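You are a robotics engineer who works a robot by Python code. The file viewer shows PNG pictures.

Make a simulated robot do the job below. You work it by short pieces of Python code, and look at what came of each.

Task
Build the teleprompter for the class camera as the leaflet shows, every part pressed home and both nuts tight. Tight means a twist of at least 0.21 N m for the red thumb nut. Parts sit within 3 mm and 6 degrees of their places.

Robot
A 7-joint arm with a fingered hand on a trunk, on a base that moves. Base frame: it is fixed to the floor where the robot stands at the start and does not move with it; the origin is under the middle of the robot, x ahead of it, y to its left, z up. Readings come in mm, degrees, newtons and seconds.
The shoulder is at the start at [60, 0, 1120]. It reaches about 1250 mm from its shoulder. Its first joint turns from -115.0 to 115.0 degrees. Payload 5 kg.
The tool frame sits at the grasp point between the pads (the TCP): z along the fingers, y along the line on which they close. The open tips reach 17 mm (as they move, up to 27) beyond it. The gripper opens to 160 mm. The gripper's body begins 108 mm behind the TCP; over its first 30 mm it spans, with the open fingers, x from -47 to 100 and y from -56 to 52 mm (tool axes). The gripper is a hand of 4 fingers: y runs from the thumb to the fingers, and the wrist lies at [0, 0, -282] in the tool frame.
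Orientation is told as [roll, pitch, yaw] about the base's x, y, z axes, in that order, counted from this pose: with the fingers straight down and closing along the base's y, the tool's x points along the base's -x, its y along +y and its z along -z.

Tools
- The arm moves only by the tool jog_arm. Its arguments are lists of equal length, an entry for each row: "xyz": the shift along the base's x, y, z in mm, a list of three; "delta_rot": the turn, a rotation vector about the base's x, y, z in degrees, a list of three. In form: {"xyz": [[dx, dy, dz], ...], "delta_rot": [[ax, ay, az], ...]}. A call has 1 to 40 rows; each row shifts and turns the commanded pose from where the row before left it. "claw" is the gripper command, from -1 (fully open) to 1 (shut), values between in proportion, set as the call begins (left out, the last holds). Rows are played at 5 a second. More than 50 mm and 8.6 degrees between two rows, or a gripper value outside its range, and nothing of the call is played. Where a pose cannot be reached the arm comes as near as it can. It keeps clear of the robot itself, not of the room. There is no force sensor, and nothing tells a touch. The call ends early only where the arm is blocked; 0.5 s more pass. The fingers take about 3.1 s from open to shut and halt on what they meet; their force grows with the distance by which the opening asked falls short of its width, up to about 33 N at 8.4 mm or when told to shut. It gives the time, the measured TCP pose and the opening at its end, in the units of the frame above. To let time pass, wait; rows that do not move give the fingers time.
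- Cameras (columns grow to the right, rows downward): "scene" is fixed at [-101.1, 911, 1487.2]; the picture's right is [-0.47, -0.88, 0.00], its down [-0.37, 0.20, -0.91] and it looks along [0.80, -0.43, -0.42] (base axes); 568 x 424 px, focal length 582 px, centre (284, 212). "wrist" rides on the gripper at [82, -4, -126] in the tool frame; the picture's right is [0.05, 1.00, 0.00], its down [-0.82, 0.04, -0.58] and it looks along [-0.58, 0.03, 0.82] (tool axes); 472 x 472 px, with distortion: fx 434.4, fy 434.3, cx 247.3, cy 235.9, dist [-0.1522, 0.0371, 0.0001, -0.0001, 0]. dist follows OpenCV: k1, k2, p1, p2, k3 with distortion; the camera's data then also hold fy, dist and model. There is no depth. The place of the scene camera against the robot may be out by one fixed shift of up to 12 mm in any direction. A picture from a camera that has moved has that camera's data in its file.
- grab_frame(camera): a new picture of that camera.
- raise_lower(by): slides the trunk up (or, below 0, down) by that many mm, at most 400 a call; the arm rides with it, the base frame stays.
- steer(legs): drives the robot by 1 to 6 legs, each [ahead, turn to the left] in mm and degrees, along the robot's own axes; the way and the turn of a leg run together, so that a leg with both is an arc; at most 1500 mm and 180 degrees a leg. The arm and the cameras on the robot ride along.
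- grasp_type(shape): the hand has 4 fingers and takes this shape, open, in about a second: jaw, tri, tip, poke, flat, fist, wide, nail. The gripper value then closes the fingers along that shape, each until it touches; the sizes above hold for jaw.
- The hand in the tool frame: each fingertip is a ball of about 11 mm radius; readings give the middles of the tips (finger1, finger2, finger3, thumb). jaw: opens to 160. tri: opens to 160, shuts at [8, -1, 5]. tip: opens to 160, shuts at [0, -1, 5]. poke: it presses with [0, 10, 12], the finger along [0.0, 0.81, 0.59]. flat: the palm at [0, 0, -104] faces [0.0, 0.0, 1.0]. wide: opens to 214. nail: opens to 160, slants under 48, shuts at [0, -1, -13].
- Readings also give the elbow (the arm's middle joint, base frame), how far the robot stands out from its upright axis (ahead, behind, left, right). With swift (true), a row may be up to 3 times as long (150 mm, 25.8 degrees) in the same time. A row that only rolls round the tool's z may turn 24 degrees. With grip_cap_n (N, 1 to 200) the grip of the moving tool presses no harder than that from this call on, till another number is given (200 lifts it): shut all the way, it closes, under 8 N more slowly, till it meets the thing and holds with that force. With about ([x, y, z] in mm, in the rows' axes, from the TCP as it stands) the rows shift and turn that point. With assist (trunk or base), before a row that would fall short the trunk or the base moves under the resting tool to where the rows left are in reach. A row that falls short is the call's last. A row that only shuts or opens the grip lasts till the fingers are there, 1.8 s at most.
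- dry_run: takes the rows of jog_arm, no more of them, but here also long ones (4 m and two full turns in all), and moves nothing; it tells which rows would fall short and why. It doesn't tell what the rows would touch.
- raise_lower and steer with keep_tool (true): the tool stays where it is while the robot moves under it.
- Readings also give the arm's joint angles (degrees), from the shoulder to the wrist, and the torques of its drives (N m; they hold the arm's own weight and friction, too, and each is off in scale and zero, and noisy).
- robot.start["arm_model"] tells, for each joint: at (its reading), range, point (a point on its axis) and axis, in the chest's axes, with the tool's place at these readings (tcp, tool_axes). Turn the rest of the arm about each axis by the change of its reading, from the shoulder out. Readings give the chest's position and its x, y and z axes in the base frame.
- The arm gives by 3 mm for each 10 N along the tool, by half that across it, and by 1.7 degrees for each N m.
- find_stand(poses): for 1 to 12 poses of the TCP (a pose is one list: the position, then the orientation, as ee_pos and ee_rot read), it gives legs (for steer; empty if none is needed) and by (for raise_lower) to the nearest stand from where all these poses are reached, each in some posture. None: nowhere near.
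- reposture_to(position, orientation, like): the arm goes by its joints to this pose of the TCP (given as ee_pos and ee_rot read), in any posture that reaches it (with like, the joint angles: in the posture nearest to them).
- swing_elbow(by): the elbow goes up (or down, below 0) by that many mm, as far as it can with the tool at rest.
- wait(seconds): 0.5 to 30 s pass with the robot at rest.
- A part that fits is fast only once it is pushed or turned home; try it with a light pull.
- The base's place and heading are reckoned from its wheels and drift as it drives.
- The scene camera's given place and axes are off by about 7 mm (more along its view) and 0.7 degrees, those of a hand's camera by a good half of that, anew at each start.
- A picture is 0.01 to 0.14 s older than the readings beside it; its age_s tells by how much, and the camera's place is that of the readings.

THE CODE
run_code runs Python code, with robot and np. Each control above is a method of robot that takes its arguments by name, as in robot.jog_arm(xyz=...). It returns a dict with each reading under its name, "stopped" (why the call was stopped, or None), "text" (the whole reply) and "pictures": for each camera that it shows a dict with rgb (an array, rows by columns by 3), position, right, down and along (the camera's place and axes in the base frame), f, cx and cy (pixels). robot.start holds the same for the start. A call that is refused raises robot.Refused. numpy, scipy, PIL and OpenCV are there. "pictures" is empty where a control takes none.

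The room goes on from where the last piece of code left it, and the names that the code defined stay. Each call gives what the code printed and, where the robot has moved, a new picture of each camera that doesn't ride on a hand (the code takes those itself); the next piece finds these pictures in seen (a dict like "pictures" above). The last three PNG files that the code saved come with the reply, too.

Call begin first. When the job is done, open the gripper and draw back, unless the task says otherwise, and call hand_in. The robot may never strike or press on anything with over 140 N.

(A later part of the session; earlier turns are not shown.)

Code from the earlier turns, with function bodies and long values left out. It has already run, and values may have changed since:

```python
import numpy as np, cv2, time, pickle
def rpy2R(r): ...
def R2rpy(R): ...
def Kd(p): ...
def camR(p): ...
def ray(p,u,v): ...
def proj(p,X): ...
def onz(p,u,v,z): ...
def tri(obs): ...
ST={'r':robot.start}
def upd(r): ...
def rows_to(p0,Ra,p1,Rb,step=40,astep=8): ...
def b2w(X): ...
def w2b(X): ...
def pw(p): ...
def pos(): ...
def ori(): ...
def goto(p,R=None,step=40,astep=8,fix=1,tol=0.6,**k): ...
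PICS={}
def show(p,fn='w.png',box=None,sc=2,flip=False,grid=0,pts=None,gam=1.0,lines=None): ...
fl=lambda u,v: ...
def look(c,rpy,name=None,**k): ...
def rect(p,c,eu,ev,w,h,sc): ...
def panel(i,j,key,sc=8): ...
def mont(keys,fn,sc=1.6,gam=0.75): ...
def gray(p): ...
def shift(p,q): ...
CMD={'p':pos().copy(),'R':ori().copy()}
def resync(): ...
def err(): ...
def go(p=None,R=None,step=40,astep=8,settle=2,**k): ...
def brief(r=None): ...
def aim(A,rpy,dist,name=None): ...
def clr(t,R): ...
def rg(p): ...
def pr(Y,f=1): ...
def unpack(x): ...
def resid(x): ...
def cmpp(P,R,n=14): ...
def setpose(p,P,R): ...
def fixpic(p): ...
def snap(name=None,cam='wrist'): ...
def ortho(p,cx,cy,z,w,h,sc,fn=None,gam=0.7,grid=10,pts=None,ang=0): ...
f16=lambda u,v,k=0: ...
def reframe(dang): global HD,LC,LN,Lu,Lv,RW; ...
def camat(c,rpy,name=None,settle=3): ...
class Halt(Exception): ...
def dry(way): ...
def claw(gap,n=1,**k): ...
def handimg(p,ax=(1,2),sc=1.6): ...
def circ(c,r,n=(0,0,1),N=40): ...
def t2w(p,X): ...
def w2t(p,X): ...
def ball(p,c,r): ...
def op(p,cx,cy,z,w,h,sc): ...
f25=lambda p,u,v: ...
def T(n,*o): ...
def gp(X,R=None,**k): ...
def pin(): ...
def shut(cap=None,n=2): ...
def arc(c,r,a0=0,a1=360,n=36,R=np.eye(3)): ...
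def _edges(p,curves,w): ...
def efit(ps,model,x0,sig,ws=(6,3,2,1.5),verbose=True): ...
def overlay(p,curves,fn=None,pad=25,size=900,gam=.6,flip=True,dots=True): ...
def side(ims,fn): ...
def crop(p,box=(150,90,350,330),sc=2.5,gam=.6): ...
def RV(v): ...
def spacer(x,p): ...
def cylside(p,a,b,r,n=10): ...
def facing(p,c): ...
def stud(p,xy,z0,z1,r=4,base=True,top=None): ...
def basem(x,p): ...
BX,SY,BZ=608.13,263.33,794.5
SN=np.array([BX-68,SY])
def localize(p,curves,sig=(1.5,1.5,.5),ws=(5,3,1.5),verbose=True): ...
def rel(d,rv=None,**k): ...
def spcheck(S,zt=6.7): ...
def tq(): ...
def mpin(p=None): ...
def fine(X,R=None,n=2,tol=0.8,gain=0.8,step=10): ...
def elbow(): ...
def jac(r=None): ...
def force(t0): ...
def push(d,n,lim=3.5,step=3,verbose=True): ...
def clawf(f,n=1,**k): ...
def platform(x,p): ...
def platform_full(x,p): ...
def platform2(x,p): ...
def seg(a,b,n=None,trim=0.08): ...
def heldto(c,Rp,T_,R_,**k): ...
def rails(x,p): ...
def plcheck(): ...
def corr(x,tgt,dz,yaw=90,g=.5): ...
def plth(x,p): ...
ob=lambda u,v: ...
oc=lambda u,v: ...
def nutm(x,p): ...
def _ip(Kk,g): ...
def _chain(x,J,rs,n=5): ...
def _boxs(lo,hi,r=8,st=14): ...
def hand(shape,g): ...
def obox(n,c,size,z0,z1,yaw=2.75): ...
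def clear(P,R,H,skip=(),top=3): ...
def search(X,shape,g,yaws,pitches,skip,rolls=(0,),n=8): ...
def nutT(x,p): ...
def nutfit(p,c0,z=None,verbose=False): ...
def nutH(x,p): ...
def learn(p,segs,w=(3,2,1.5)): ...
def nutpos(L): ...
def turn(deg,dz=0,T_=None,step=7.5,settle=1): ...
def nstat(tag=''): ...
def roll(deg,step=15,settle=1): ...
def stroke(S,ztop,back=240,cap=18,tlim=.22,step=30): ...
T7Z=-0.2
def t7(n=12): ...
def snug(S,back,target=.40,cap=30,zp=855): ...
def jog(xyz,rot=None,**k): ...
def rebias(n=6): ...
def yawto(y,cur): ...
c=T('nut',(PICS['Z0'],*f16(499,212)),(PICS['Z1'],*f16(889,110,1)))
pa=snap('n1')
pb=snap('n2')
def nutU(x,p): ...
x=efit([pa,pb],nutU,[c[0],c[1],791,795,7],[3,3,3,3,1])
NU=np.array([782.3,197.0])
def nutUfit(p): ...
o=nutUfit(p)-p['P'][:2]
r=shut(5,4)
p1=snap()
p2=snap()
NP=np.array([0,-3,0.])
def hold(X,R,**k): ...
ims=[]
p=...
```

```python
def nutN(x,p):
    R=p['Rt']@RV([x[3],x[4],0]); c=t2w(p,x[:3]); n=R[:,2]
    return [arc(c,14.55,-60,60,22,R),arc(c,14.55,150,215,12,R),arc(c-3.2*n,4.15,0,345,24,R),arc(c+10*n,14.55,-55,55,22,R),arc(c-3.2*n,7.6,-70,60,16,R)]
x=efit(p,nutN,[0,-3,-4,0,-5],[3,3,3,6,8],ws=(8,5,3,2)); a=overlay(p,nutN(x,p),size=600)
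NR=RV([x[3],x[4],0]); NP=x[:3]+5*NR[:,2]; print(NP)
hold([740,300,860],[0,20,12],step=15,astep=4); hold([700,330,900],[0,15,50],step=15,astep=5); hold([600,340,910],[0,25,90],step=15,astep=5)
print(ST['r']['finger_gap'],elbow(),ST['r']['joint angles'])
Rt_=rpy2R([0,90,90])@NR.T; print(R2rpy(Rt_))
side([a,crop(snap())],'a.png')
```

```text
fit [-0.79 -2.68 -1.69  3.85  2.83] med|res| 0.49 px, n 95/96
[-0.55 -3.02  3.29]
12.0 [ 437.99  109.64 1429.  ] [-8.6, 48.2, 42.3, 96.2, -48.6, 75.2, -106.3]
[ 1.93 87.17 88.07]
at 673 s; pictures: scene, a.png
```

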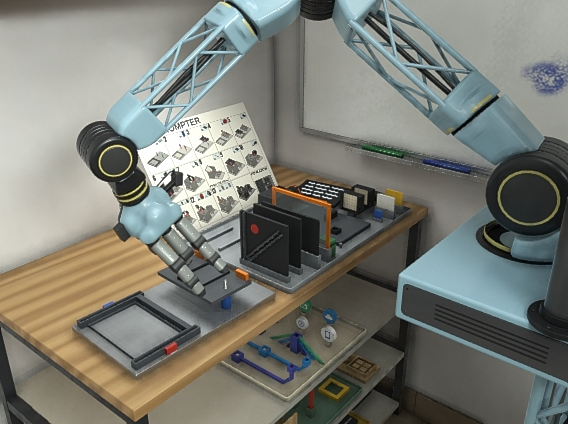

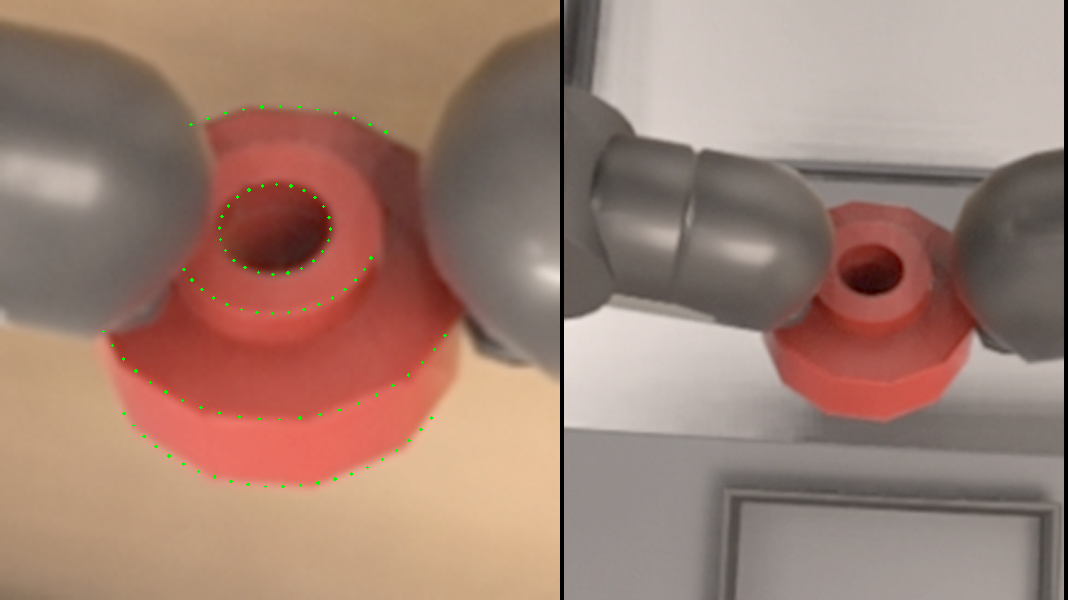

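```python
hold([560,310,895],[0,55,90],step=15,astep=7,settle=0); hold([549,298,872],[0,82,90],step=15,astep=7)
print(ST['r']['finger_gap'],elbow(),ST['r']['joint angles']); p=snap(); print(t2w(p,NP))
assert ST['r']['finger_gap']>5
rel([0,0,-11],step=6); p1=snap(); print(t2w(p1,NP))
side([crop(p,(100,60,400,380),2),crop(p1,(100,60,400,380),2)],'a.png')
```

```text
11.1 [ 408.65  326.18 1274.2 ] [-38.9, 67.3, 12.7, 81.7, -48.7, 112.1, -104.5]
[547.77 298.26 869.81]
[547.81 296.87 858.81]
at 677 s; pictures: scene, a.png
```

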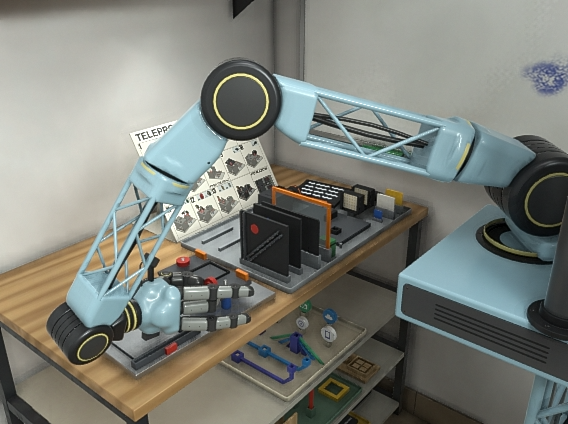

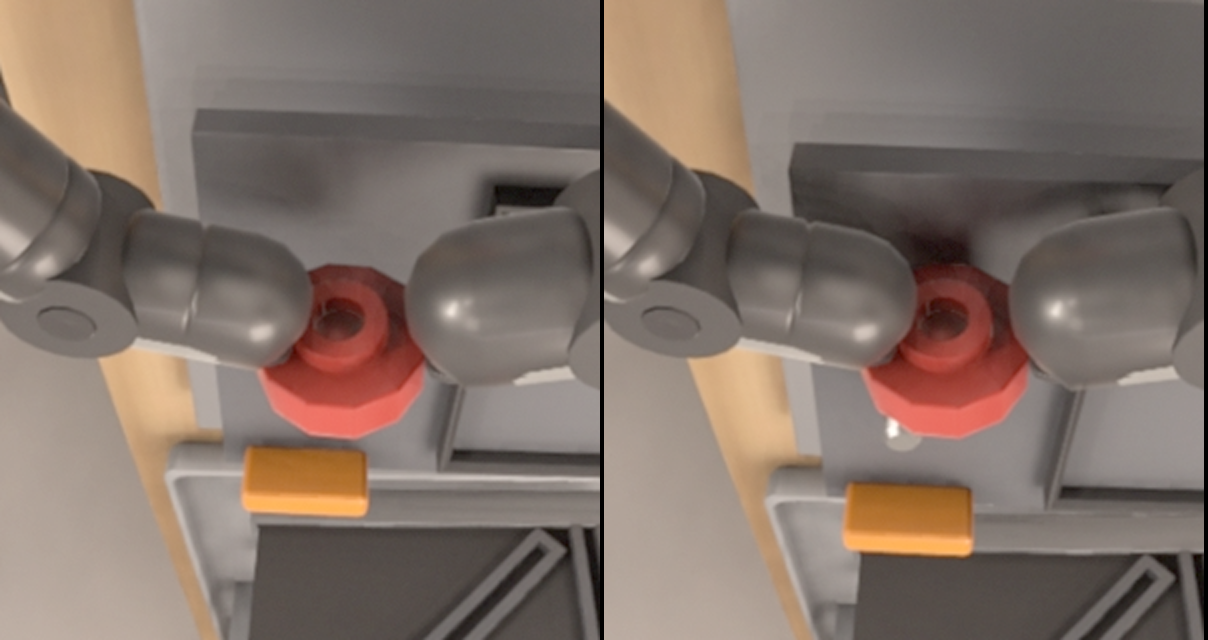

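```python
push([0,0,-1.2],4,1.3); p=snap(); print(t2w(p,NP))
claw(24,2); p1=snap(); claw(44,2); rel([0,12,3],step=5); p2=snap(); rel([0,20,40],step=12); p3=snap()
side([crop(q,(130,100,370,360),1.7) for q in(p,p1,p2,p3)],'a.png')
```

```text
cmd [545.98 296.23 860.1 ] err [-0.41 -0.43 -0.3 ] F [0.  0.7 0.8]
[547.71 298.05 859.  ]
at 683 s; pictures: scene, a.png
```

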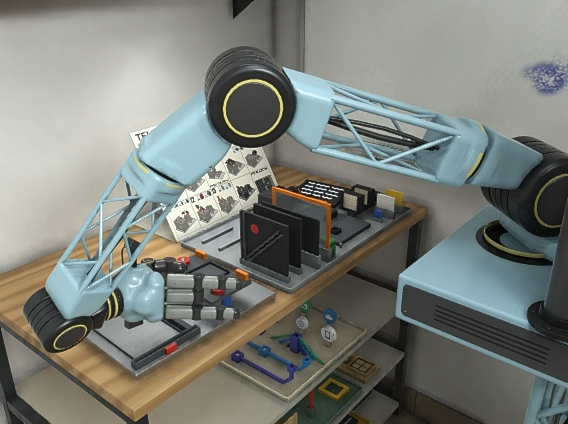

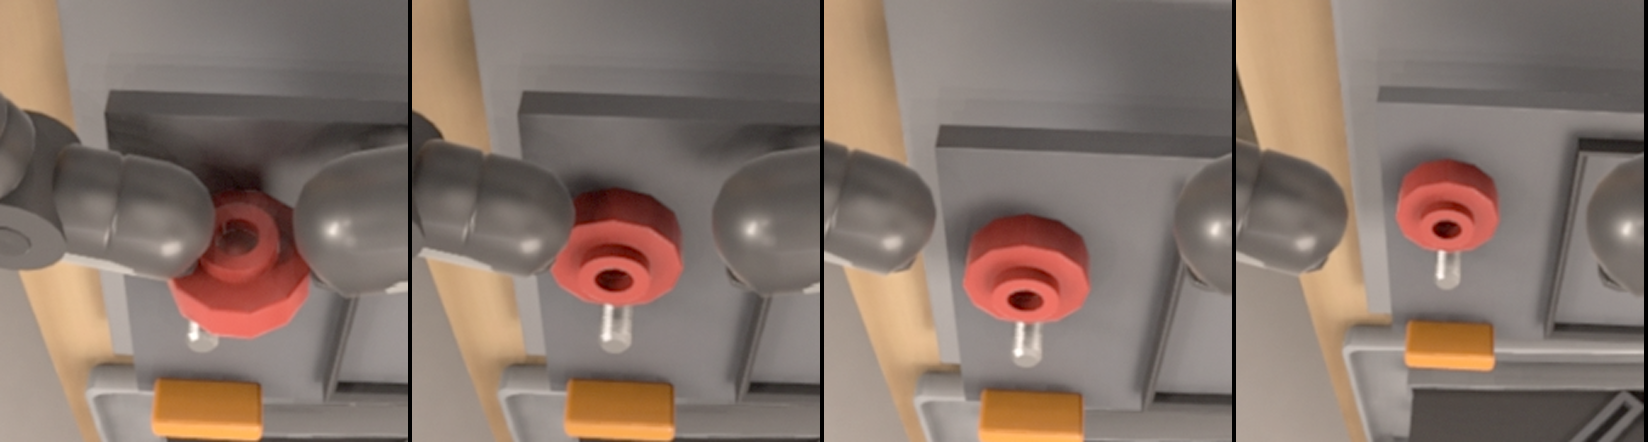

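```python
hold([560,320,920],[0,40,90],astep=7); gp([543,293,885],[0,20,90]); pa=snap(); gp([543,293,870],[0,0,90]); pb=snap()
c=onz(pa,*np.argwhere((pa['rgb'][...,0]>1.9*pa['rgb'][...,1].astype(int))&(pa['rgb'][...,0]>1.9*pa['rgb'][...,2].astype(int))&(np.abs(pa['rgb'][...,1].astype(int)-pa['rgb'][...,2])<18)&(pa['rgb'][...,0]>70)).mean(0)[::-1],849); print(c)
x=efit([pa,pb],lambda x,p:nutU([*x,x[2]+3.4,4.2],p)[:3],[c[0],c[1],851],[3,3,2],ws=(8,4,2))
side([overlay(q,nutU([*x,x[2]+3.4,4.2],q),size=650,pad=60) for q in(pa,pb)],'a.png'); print(ST['r']['fingertips'])
```

```text
[537.41 293.94 849.  ]
fit [534.72 295.46 847.32] med|res| 0.87 px, n 69/128
[[29.7, 123.6, -13.0], [0.4, 31.4, -10.8], [-30.0, 121.8, -11.3], [-0.2, -34.5, -13.7]]
at 687 s; pictures: scene, a.png
```

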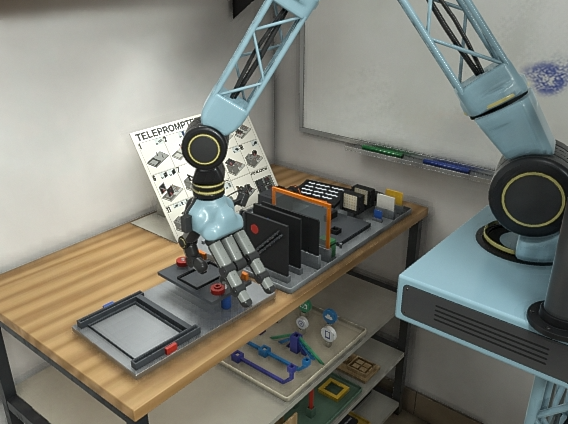

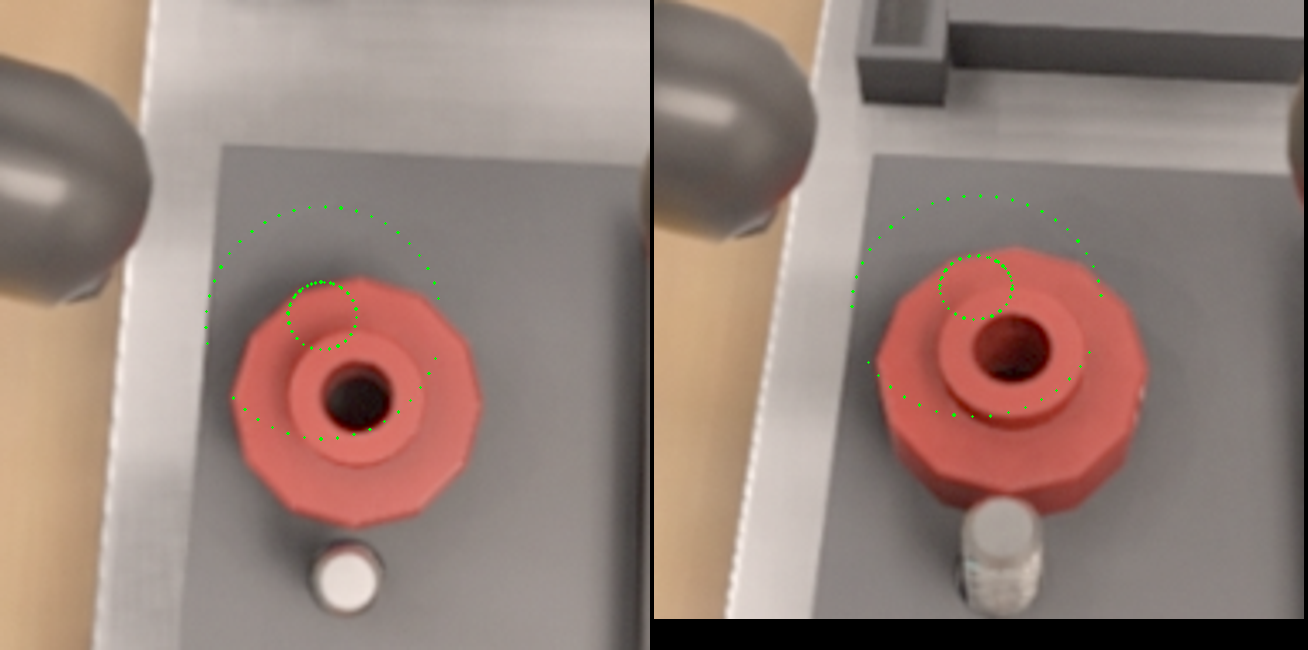

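```python
x=efit([pa,pb],lambda x,p:nutU([*x,x[2]+3.4,4.2],p)[:3],[539.5,286,851],[3,3,2],ws=(6,4,2)); NU=x[:2]; ZU=x[2]
def nutUfit(p):
    return efit(p,lambda x,p:nutU([x[0],x[1],ZU,ZU+3.4,4.2],p)[:3],NU,[3,3],ws=(5,3,2),verbose=False)
def boxtop(x,p):
    cx,cy,z,lx,ly,yaw=x; R=RV([0,0,yaw]); W=lambda a,b:np.array([cx,cy,z])+R@np.array([a*lx/2,b*ly/2,0])
    return [seg(W(-1,-1),W(1,-1),12,.15),seg(W(1,-1),W(1,1),12,.15),seg(W(1,1),W(-1,1),12,.15),seg(W(-1,1),W(-1,-1),12,.15)]
xh=efit([pa,PICS['Z0']],boxtop,[540,214.5,855,32,10,0],[2,2,2,2,1,1],ws=(4,2,1.5)); a=overlay(pa,boxtop(xh,pa),size=400)
claw(38,2); go([NU[0],NU[1],860],[-1,0,77],step=10); p=snap(); o=nutUfit(p)-p['P'][:2]; print(o,p['P'])
rel([o[0]*.8,o[1]*.8,-10]); p=snap(); o=nutUfit(p)-p['P'][:2]; print(o,p['P'])
rel([o[0]*.6,o[1]*.6,0]); push([0,0,-1.2],3,1.3); p=snap(); print(nutUfit(p)-p['P'][:2],p['P'])
side([a,crop(p,(150,120,350,330),2.4)],'a.png')
```

```text
fit [539.54 285.22 852.39] med|res| 0.26 px, n 127/128
fit [538.53 213.85 848.34  31.78   8.93  -0.41] med|res| 0.08 px, n 57/96
[0.31 0.44] [538.09 283.65 858.02]
[0.69 0.65] [539.35 283.46 849.38]
cmd [540.29 285.94 843.8 ] err [ 0.84 -0.47 -1.4 ] F [ 0.8 -0.3 -1.1]
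cmd [540.29 285.94 842.6 ] err [ 0.68 -0.94 -0.4 ] F [ 0.4 -0.7 -0.9]
cmd [540.29 285.94 841.4 ] err [ 0.77 -1.29 -1.5 ] F [ 0.6  0.1 -1.1]
[-0.15 -0.71] [539.89 284.81 845.68]
at 693 s; pictures: scene, a.png
```

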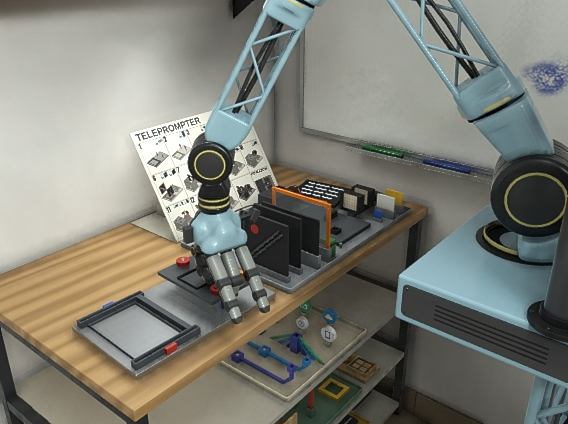

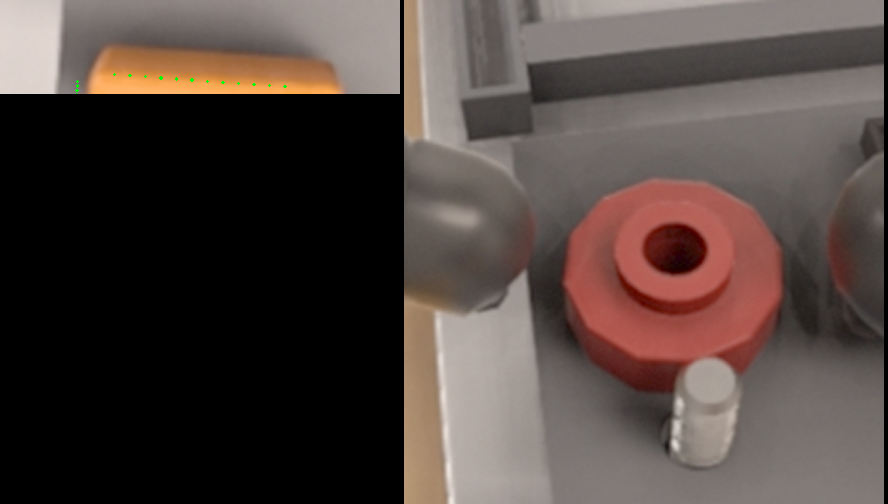

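```python
r=shut(5,4); brief(); print(r['fingertips']); p1=snap()
rel([0,0,32],step=8); p2=snap(); print(ST['r']['finger_gap'])
x=efit(p2,nutN,[0,-2,-4,0,0],[3,3,2,6,8],ws=(8,5,3,2)); NP=x[:3]+5*RV([x[3],x[4],0])[:,2]
hold([541.8,216,876],[0,0,77],step=15); p3=snap()
side([crop(p1,(150,120,350,330),2.4),overlay(p2,nutN(x,p2),size=500),crop(p3,(130,60,370,330),2)],'a.png'); print(t2w(p3,NP))
```

```text
t 695.3 pos [540.94 284.58 845.  ] rpy [-0.7 -0.2 77. ] gap 20.1 err [ 0.73 -1.39 -1.4 ] [0.26 0.25 0.  ] 
[[30.0, 99.7, 2.0], [0.1, 18.3, -12.0], [-30.3, 100.1, 2.4], [0.2, -25.0, -13.3]]
19.9
fit [ 2.21 -2.72 -8.07  0.27 -1.17] med|res| 0.33 px, n 92/96
[541.26 214.85 875.49]
at 698 s; pictures: scene, a.png
```

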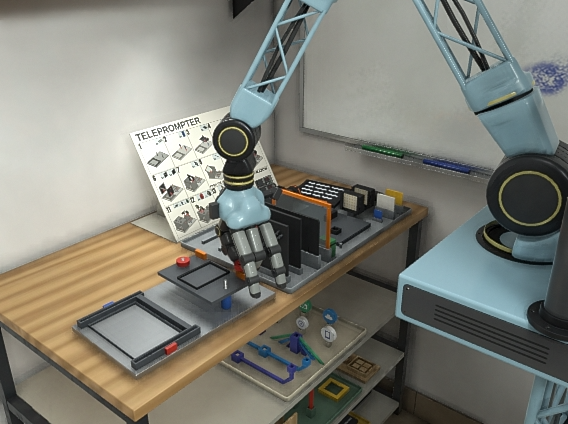

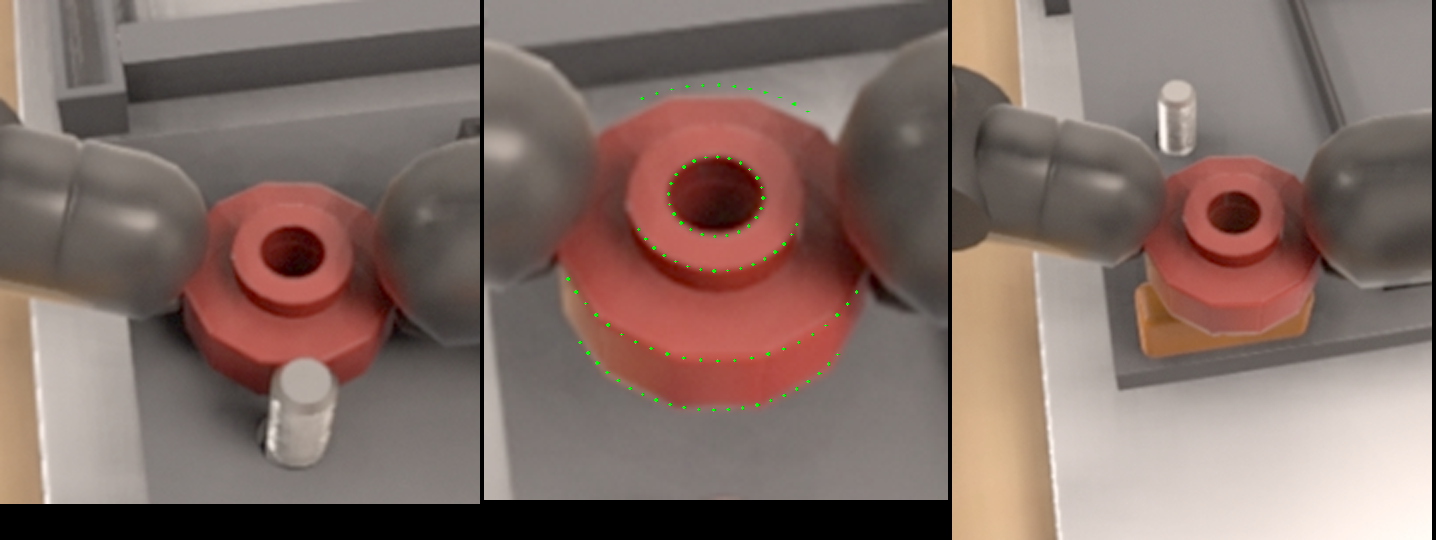

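```python
NP=np.array([0.8,-2.8,-1.3])
hold([555,300,900],[0,20,90],step=20,astep=7); r=dry([(np.array([549,298,856])-rpy2R([0,86,90])@NP,[0,86,90])])
pt=86 if 'every row' in r['text'] else 83
hold([555,305,895],[0,55,90],step=15,astep=7,settle=0); hold([549,298,872],[0,pt,90],step=15,astep=7)
print(pt,ST['r']['finger_gap'],elbow(),ST['r']['joint angles']); p=snap(); print(t2w(p,NP))
rel([0,0,-10],step=6); p1=snap(); print(t2w(p1,NP))
side([crop(p,(100,60,400,380),2),crop(p1,(100,60,400,380),2)],'a.png')
```

```text
every row is in reach
fingertips at the last pose, as now bent (base frame): [[755.0, 510.0, 884.0], [826.0, 552.0, 855.0], [753.0, 514.0, 824.0], [867.0, 568.0, 855.0]]
86 19.9 [ 343.34  392.12 1262.7 ] [-51.5, 68.5, -6.9, 80.9, -39.4, 106.2, -113.9]
[547.82 298.35 870.68]
[548.61 296.92 861.07]
at 704 s; pictures: scene, a.png
```

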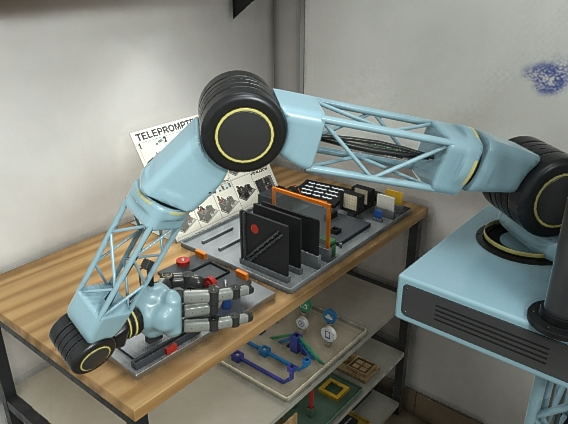

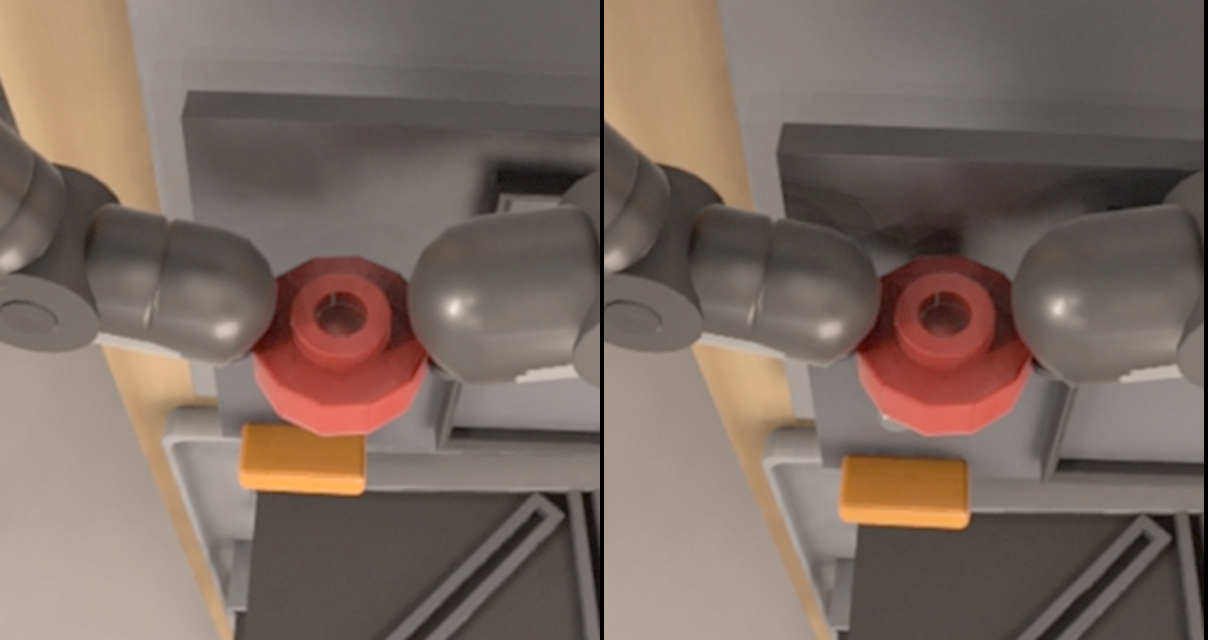

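```python
go(CMD['p']+[-3,6,0],RV([0,-3,0])@CMD['R']); print(t2w(snap(),NP))
t0=tq()
for i in range(6):
    rel([0,0,-1.3]); p=snap(); c=t2w(p,NP); f=force(t0)[:3]; print(c,err()[0],f)
    if f[2]>2.5 or c[2]<855.3: break
claw(27,2); p1=snap(); claw(44,2); rel([0,12,3],step=5); p2=snap(); rel([0,20,40],step=12); p3=snap()
side([crop(q,(130,100,370,360),1.7) for q in(p,p1,p2,p3)],'a.png')
```

```text
[545.84 304.05 861.01]
[544.85 303.   858.87] [-1.14 -0.55 -2.21] [-0.67  0.12 -0.76]
[545.68 303.83 857.21] [ 0.42  0.28 -2.31] [-0.49  0.39 -0.15]
[545.79 303.66 856.48] [ 0.86 -0.3  -1.41] [-0.76  0.22 -0.19]
[546.07 303.69 854.63] [ 0.79 -0.17 -1.91] [-0.43  0.75  0.7 ]
at 713 s; pictures: scene, a.png
```

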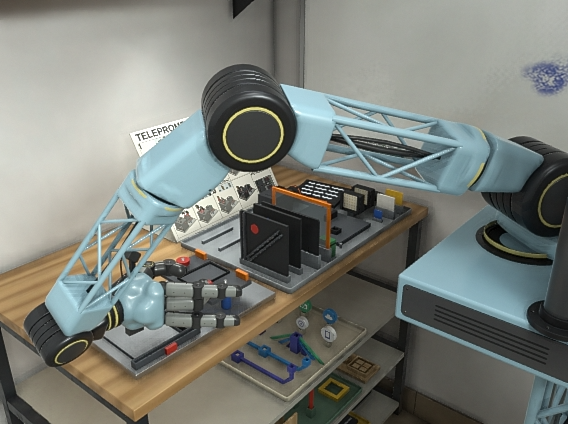

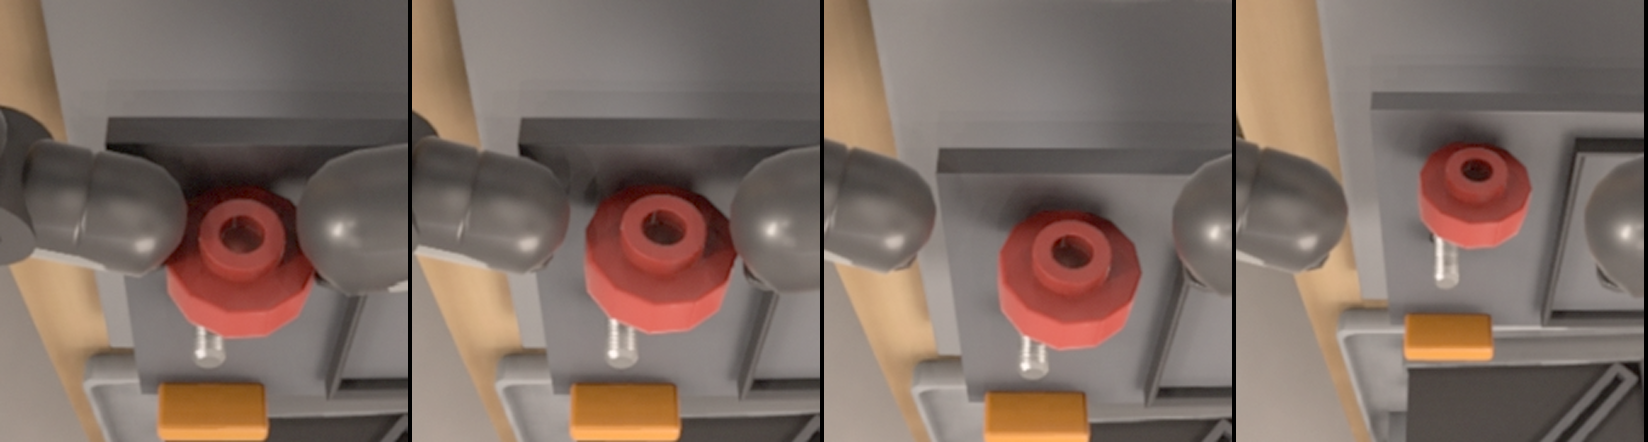

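```python
pa=p3
hold([555,320,930],[0,40,90],astep=7); upd(robot.grasp_type(shape='tip')); claw(35,2); claw(35)
gp([547,304,900],[0,25,90]); pb=snap(); gp([547,290,885],[0,-10,90]); pc=snap()
def nutE(x,p):
    """on edge: x,y,z of disc centre, yaw of axis from +y"""
    Q=RV([0,0,x[3]]); n=Q[:,1]; R=np.c_[Q[:,0],[0,0,1.],-n]; c=np.array(x[:3]); C=[]
    C.append(arc(c+5*n,14.55,20,160,20,R)); C.append(arc(c-5*n,14.55,20,160,20,R))
    s=np.sign((p['position']-c)@n); C.append(arc(c+(8.2 if s>0 else -5)*n,4.15,0,345,24,R))
    return C
x=efit([pa,pc],nutE,[547,304,855.3,0],[3,3,1,6],ws=(8,5,3,2))
side([overlay(q,nutE(x,q),size=500,pad=40) for q in(pa,pb,pc)],'a.png')
```

```text
fit [547.35 302.9  854.87  -5.04] med|res| 0.35 px, n 128/128
at 722 s; pictures: scene, a.png
```

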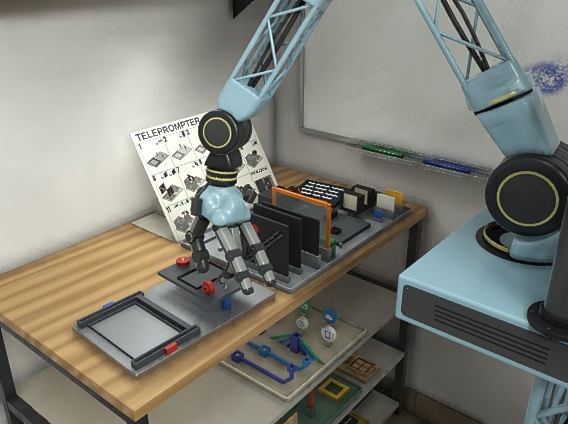

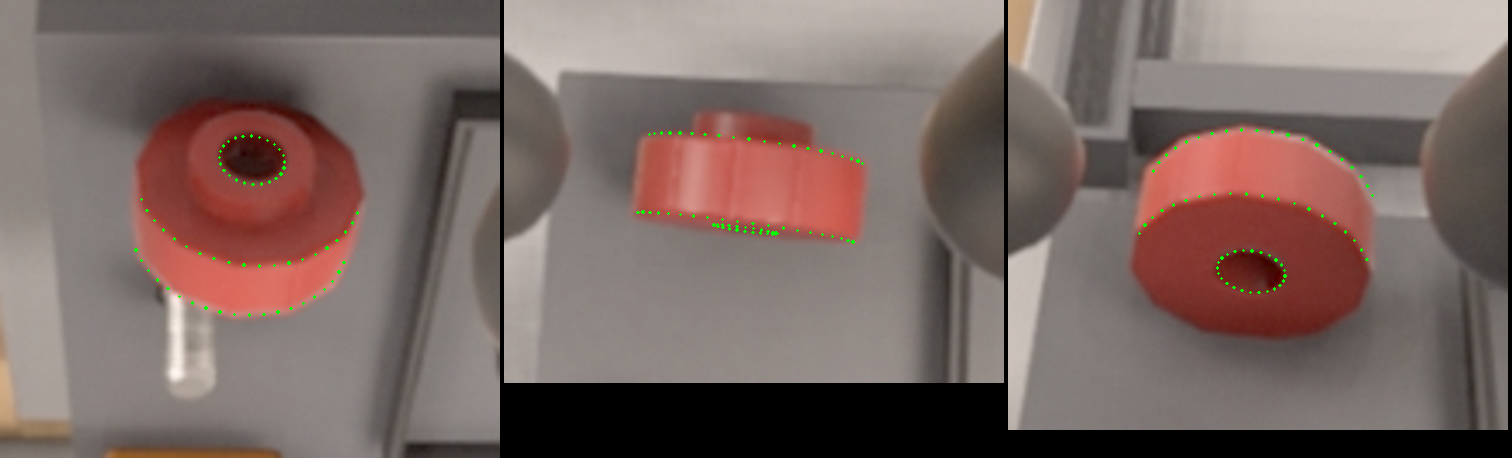

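```python
xe=x.copy(); NE=xe[:3]; Qe=RV([0,0,xe[3]]); RE=RV(-3*Qe[:,1])@rpy2R([0,-30,90+xe[3]])
def nutEfit(p): return efit(p,lambda x,p:nutE([x[0],x[1],NE[2],xe[3]],p),NE[:2],[2,2],ws=(5,3,2),verbose=False)
gp(NE+[0,0,26],RE,step=10); p=snap(); o=nutEfit(p)-mpin(p)[:2]; print(o,mpin(p))
rel([o[0]*.8,o[1]*.8,-12],step=4); p=snap(); o=nutEfit(p)-mpin(p)[:2]; print(o,mpin(p))
rel([o[0]*.6,o[1]*.6,-8],step=4); push([0,0,-1.5],3,1.3); p=snap(); o=nutEfit(p)-mpin(p)[:2]; print(o,mpin(p))
r=shut(14,2); brief(); print(r['fingertips']); p1=snap(); assert r['finger_gap']<28
rel([0,0,30],step=6); p2=snap(); print(ST['r']['finger_gap'])
side([crop(q,(150,120,350,330),2.4) for q in(p,p1,p2)],'a.png')
```

```text
[1.37 0.77] [545.86 301.46 880.34]
[ 0.17 -0.98] [547.28 303.03 867.12]
cmd [548.54 302.93 859.37] err [-0.11 -0.97 -0.7 ] F [ 0.1  0.  -0.5]
cmd [548.54 302.93 857.87] err [-0.52 -0.93  0.  ] F [0.5 0.3 0.8]
cmd [548.54 302.93 856.37] err [-0.74 -0.96  1.2 ] F [-1.  -0.9  6.2]
[0.47 2.16] [546.77 301.67 857.77]
t 730.1 pos [549.23 299.68 860.6 ] rpy [ -3.6 -30.1  86.7] gap 24.9 err [ 1.13 -0.77 -0.1 ] [ 0.14 -0.13 -0.06] 
[[29.8, 108.1, -3.4], [-0.1, 20.4, 5.8], [-29.9, 109.5, -2.8], [0.1, -24.9, 3.8]]
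23.3
at 732 s; pictures: scene, a.png
```

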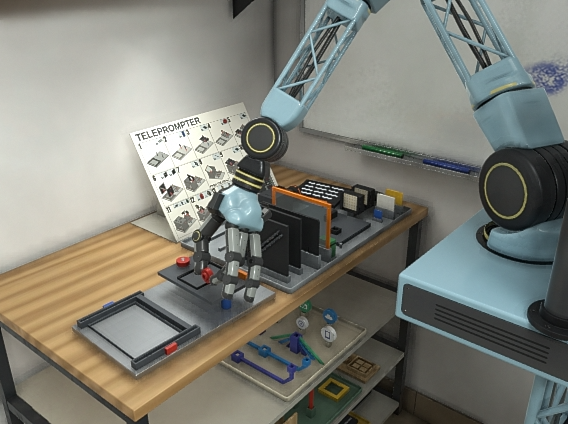

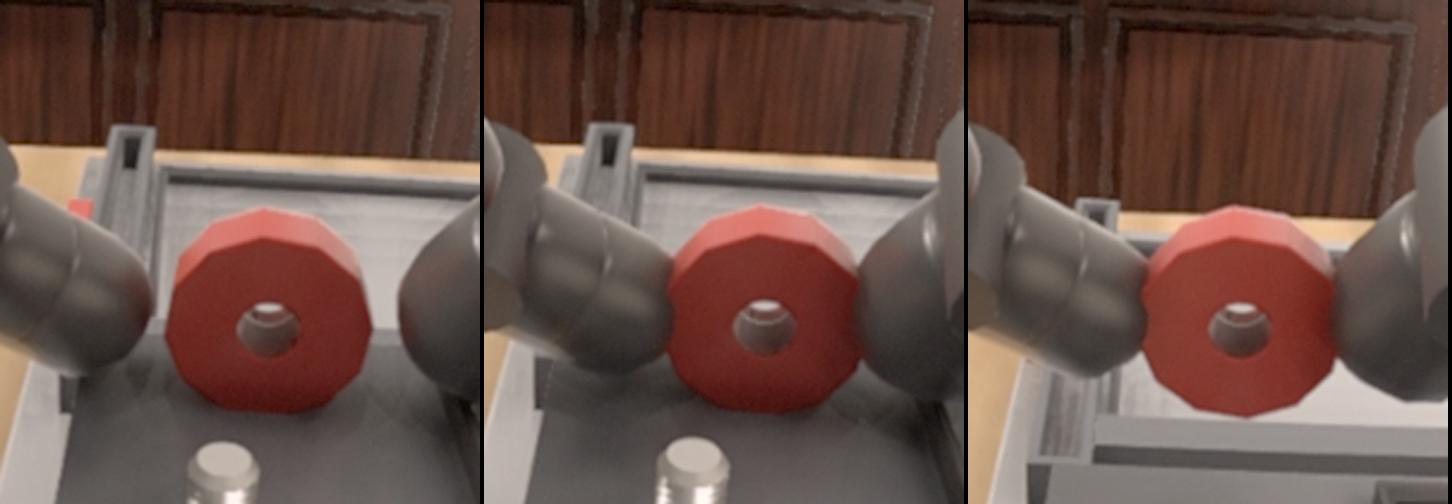

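```python
Rn=Qe@RV([-90,0,0])@Qe.T   # hub axis -> down
Rp=RV([0,0,5])@Rn@RE; print(R2rpy(Rp), Rn@Qe[:,1])
gp([550,300,905],RV([0,0,2])@Qe@RV([-45,0,0])@Qe.T@RE,astep=7,settle=0); gp([541,285,885],Rp,astep=7); brief(); print(ST['r']['joint angles'])
p=snap()
def nutF(x,p):
    R=RV([x[3],x[4],0]); c=np.array(x[:3]); a=facing(p,c)
    return [arc(c,14.55,a-50,a+50,22,R),arc(c,14.55,a+130,a+230,22,R),arc(c,4.15,0,345,24,R),arc(c-10*R[:,2],14.55,a-50,a+50,22,R)]
x=efit(p,nutF,[*(mpin(p)+[0,-2,5.5]),0,0],[2,2,1.5,5,5],ws=(7,4,2,1.5)); print(x[:3]-mpin(p))
overlay(p,nutF(x,p)+stud(p,SN,841,857,top=857),'a.png',size=900,pad=90)
```

```text
[-0.   60.   92.96] [ 0.  0. -1.]
t 736.5 pos [540.94 288.18 885.9 ] rpy [ 0.3 60.1 93.2] gap 24.6 err [ 0.16 -1.14 -1.6 ] [-0.11  0.14 -0.02] 
[-36.2, 53.2, 13.3, 94.9, -44.8, 90.5, -106.5]
fit [541.16 281.79 886.7   -0.57   0.08] med|res| 0.25 px, n 90/90
[ 1.04 -2.37  3.71]
at 737 s; pictures: scene, a.png
```

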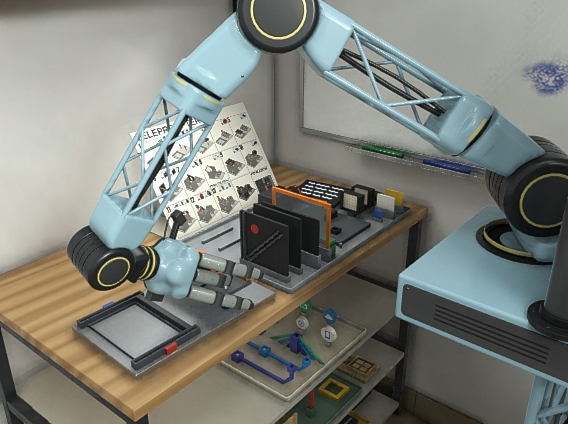

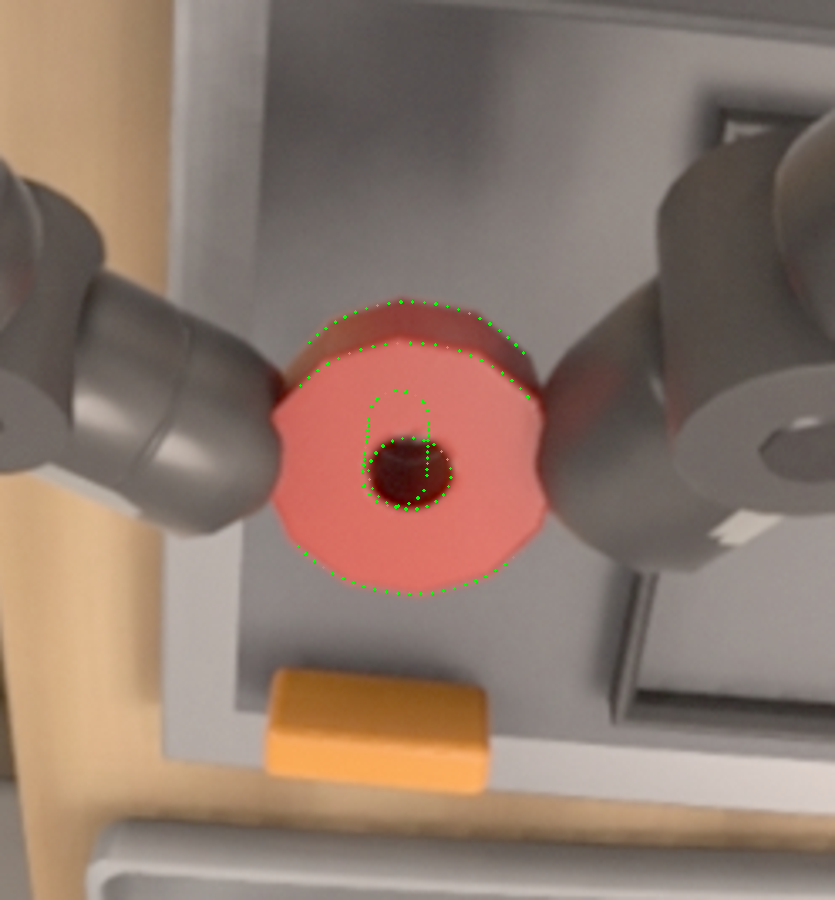

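```python
NT2=w2t(p,x[:3]); PZ=840.7
rel([-1,-30,0],[0.5,0,0],step=15); p=snap(); localize(p,stud(p,SN,PZ,PZ+10),sig=(.6,.6,.4))
LOCN=learn(p,[([501.15,290,BZ],[501.15,345,BZ]),([520.5,290,PZ],[520.5,315,PZ]),([523,319,PZ],[565,319,PZ])])
a=overlay(p,LOCN+stud(p,SN,PZ,PZ+10),size=700)
def nutpos(L,T_):
    p=snap('h'); localize(p,L,sig=(.8,.8,.4),ws=(3,2,1.5),verbose=False); c=t2w(p,T_); return p,c
c=t2w(p,NT2); o=SN-c[:2]; rel([o[0],o[1],-5])
for dz in(-4,-3,0,0):
    p,c=nutpos(LOCN,NT2); o=SN-c[:2]; print('nut',c,'off',-o)
    if dz==0 and np.linalg.norm(o)<.45: break
    rel([o[0]*.6,o[1]*.6,dz])
p,c=nutpos(LOCN,NT2); print(c,c[:2]-SN)
side([a,overlay(p,LOCN+nutF([*c,0,0],p),size=700)],'a.png')
```

```text
fit [0.23 0.45 0.1 ] med|res| 0.23 px, n 28/28
  edge shift [-0.77 -0.68]
  edge shift [-0.93 -0.75]
  edge shift [-0.17 -0.57]
nut [540.36 262.02 882.46] off [ 0.23 -1.31]
nut [540.49 263.34 878.29] off [0.36 0.01]
nut [540.61 263.87 875.11] off [0.48 0.54]
nut [540.14 263.53 875.37] off [0.01 0.2 ]
[540.14 263.54 875.41] [0.01 0.21]
at 741 s; pictures: scene, a.png
```

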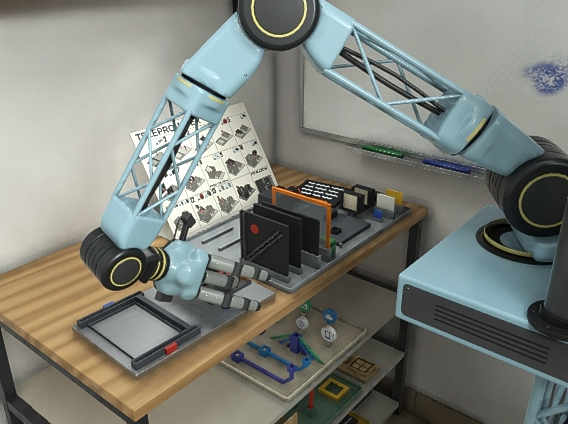

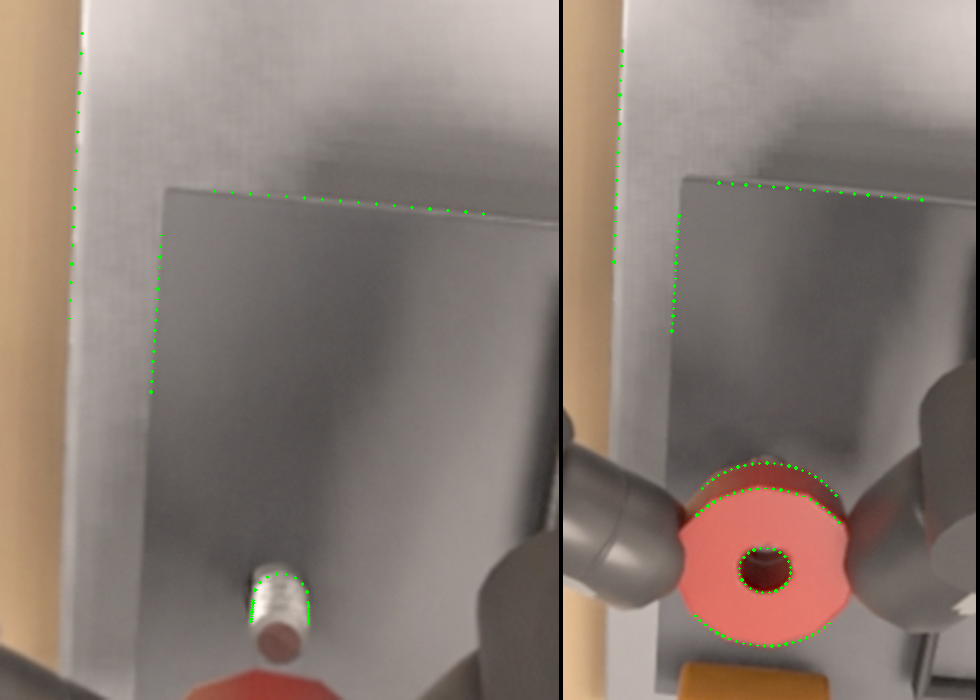

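```python
ims=[]; t0=tq(); e0=err()[0]
for i in range(11):
    rel([0,0,-1.7]); p,c=nutpos(LOCN,NT2); f=force(t0)[:3]; print(c,err()[0],f)
    if i in(3,6): ims.append(crop(p,(170,120,330,300),2.6))
    if f[2]>4.5: break
ims.append(crop(p,(170,120,330,300),2.6)); side(ims,'a.png')
```

```text
[539.77 263.47 875.19] [-0.91 -0.53 -0.64] [-0.49 -0.5  -0.25]
[540.08 263.98 874.32] [-0.1   0.88 -2.24] [0.25 0.88 0.26]
[539.96 263.27 872.29] [-1.1  -0.15 -1.64] [0.39 0.17 0.55]
[540.46 263.43 868.32] [ 0.65  0.3  -1.54] [-0.3   0.11 -0.36]
[539.56 263.06 865.83] [-0.05 -0.2  -2.44] [ 0.24 -0.02 -0.09]
[539.62 263.61 863.73] [-0.26  0.41 -2.44] [-0.14  1.18  0.66]
[539.7  262.79 862.57] [-0.78 -0.15 -2.04] [-0.26  0.23 -0.25]
[540.12 262.89 862.72] [ 1.01 -0.78 -2.34] [ 0.57 -0.58 -0.2 ]
[539.62 263.91 859.62] [-0.31  1.17 -0.84] [ 1.33  0.89 -2.06]
[539.85 262.87 859.06] [-0.6  -0.54  0.26] [ 1.01 -0.63  3.35]
[540.16 262.65 858.11] [ 0.42 -0.36  0.56] [ 0.67 -0.81  8.38]
at 749 s; pictures: scene, a.png
```

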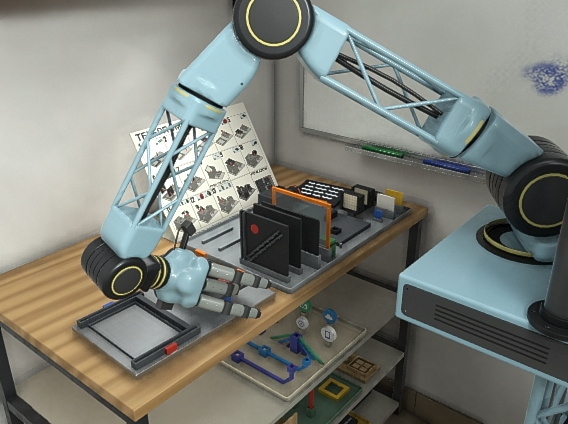

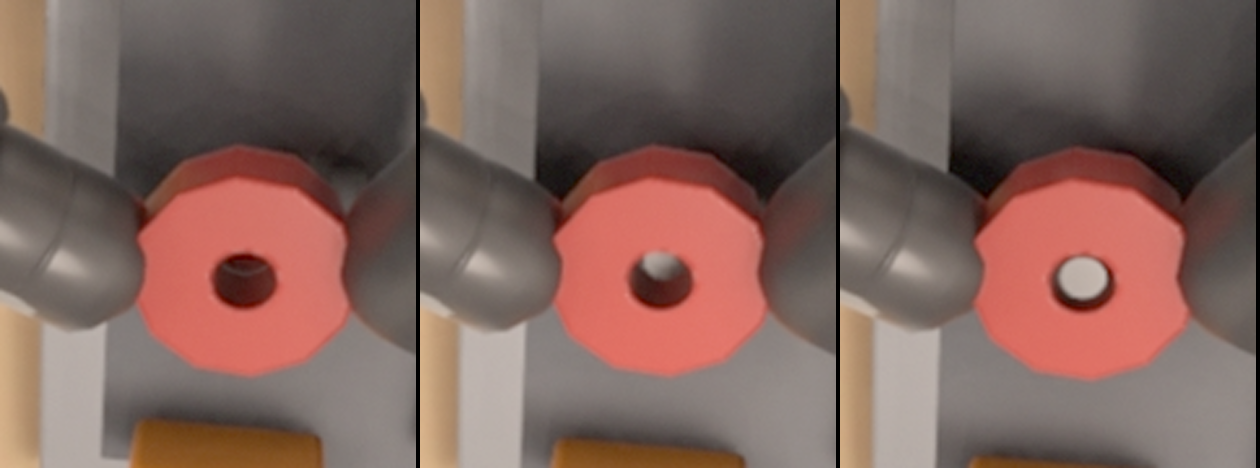

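```python
rel([0,0,2.5]); claw(34,2); claw(34); rel([0,0,35],step=8)
gp([SN[0],SN[1]+5,900],[0,25,90],astep=7,settle=0); gp([SN[0],SN[1],885],[0,0,60]); claw(37,2)
m=mpin(); rel([SN[0]-m[0],SN[1]-m[1],-18],step=6); p=snap(); c,cv=nutfit(p,[SN[0],SN[1],859.5]); print(c,mpin(p),ST['r']['joint angles'])
overlay(p,cv,'a.png',size=600,pad=40)
```

```text
[539.19 264.09 859.5 ] [537.92 263.3  865.44] [-6.4, 31.5, 23.0, 121.2, -22.9, 31.5, -101.6]
at 759 s; pictures: scene, a.png
```

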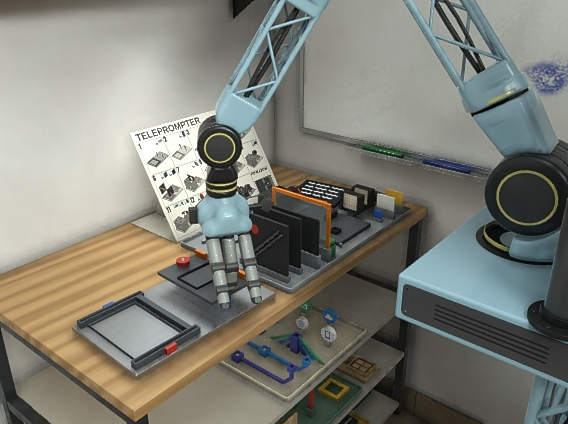

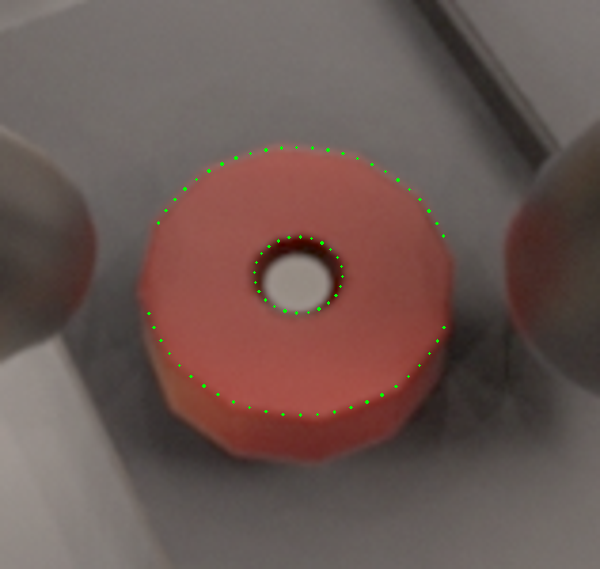

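```python
def stroke2(S,zp,back,cap=16,tlim=.22,step=30,press=0):
    if back: 
        claw(37,2); roll(back,step=20,settle=1)
    p=snap(); c,_=nutfit(p,[S[0],S[1],ZT]); m=mpin(p); o=(c[:2]-m[:2])*.7; rel([o[0],o[1],zp-pin()[2]-(m[2]-pin()[2])*.5])
    pa=snap(); r=shut(cap,1); assert r['finger_gap']<31,r['finger_gap']
    if press: rel([0,0,-press])
    ts=[]; zs=[]
    for i in range(10):
        roll(-step); ts.append(tq()[6]); zs.append(pos()[2]-5)
        if ts[-1]-T7Z>tlim: break
    print('t7',np.array(ts),'z',np.mean(zs).round(1),'err',err()[0],'J7',ST['r']['joint angles'][6],'gap',ST['r']['finger_gap'])
    return ts[-1]-T7Z>tlim,len(ts)*step,snap('h')
ZT=859.5; ims=[]; back=0
for k in range(3):
    done,back,pb=stroke2(SN,max(ZT-1.3,856.5),back,press=2 if k==0 else 0); ZT-=1.25*back/360; ims+=[crop(pb,(190,140,310,280),3)]
    if done: break
side(ims,'a.png'); print(done,ZT)
```

```text
t7 [-0.24 -0.36 -0.24 -0.26 -0.27 -0.09 -0.08 -0.23 -0.27 -0.18] z 856.4 err [-0.09 -0.43 -1.08] J7 132.7 gap 23.2
t7 [-0.12 -0.22 -0.21 -0.21 -0.27 -0.11 -0.3  -0.24 -0.1  -0.2 ] z 855.4 err [-0.37  0.83 -1.34] J7 132.9 gap 24.9
t7 [-0.09 -0.23 -0.04 -0.17 -0.03 -0.32 -0.15 -0.16 -0.2  -0.12] z 855.0 err [-1.15  1.36 -1.31] J7 132.7 gap 23.6
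False 856.3750000000001
at 806 s; pictures: scene, a.png
```

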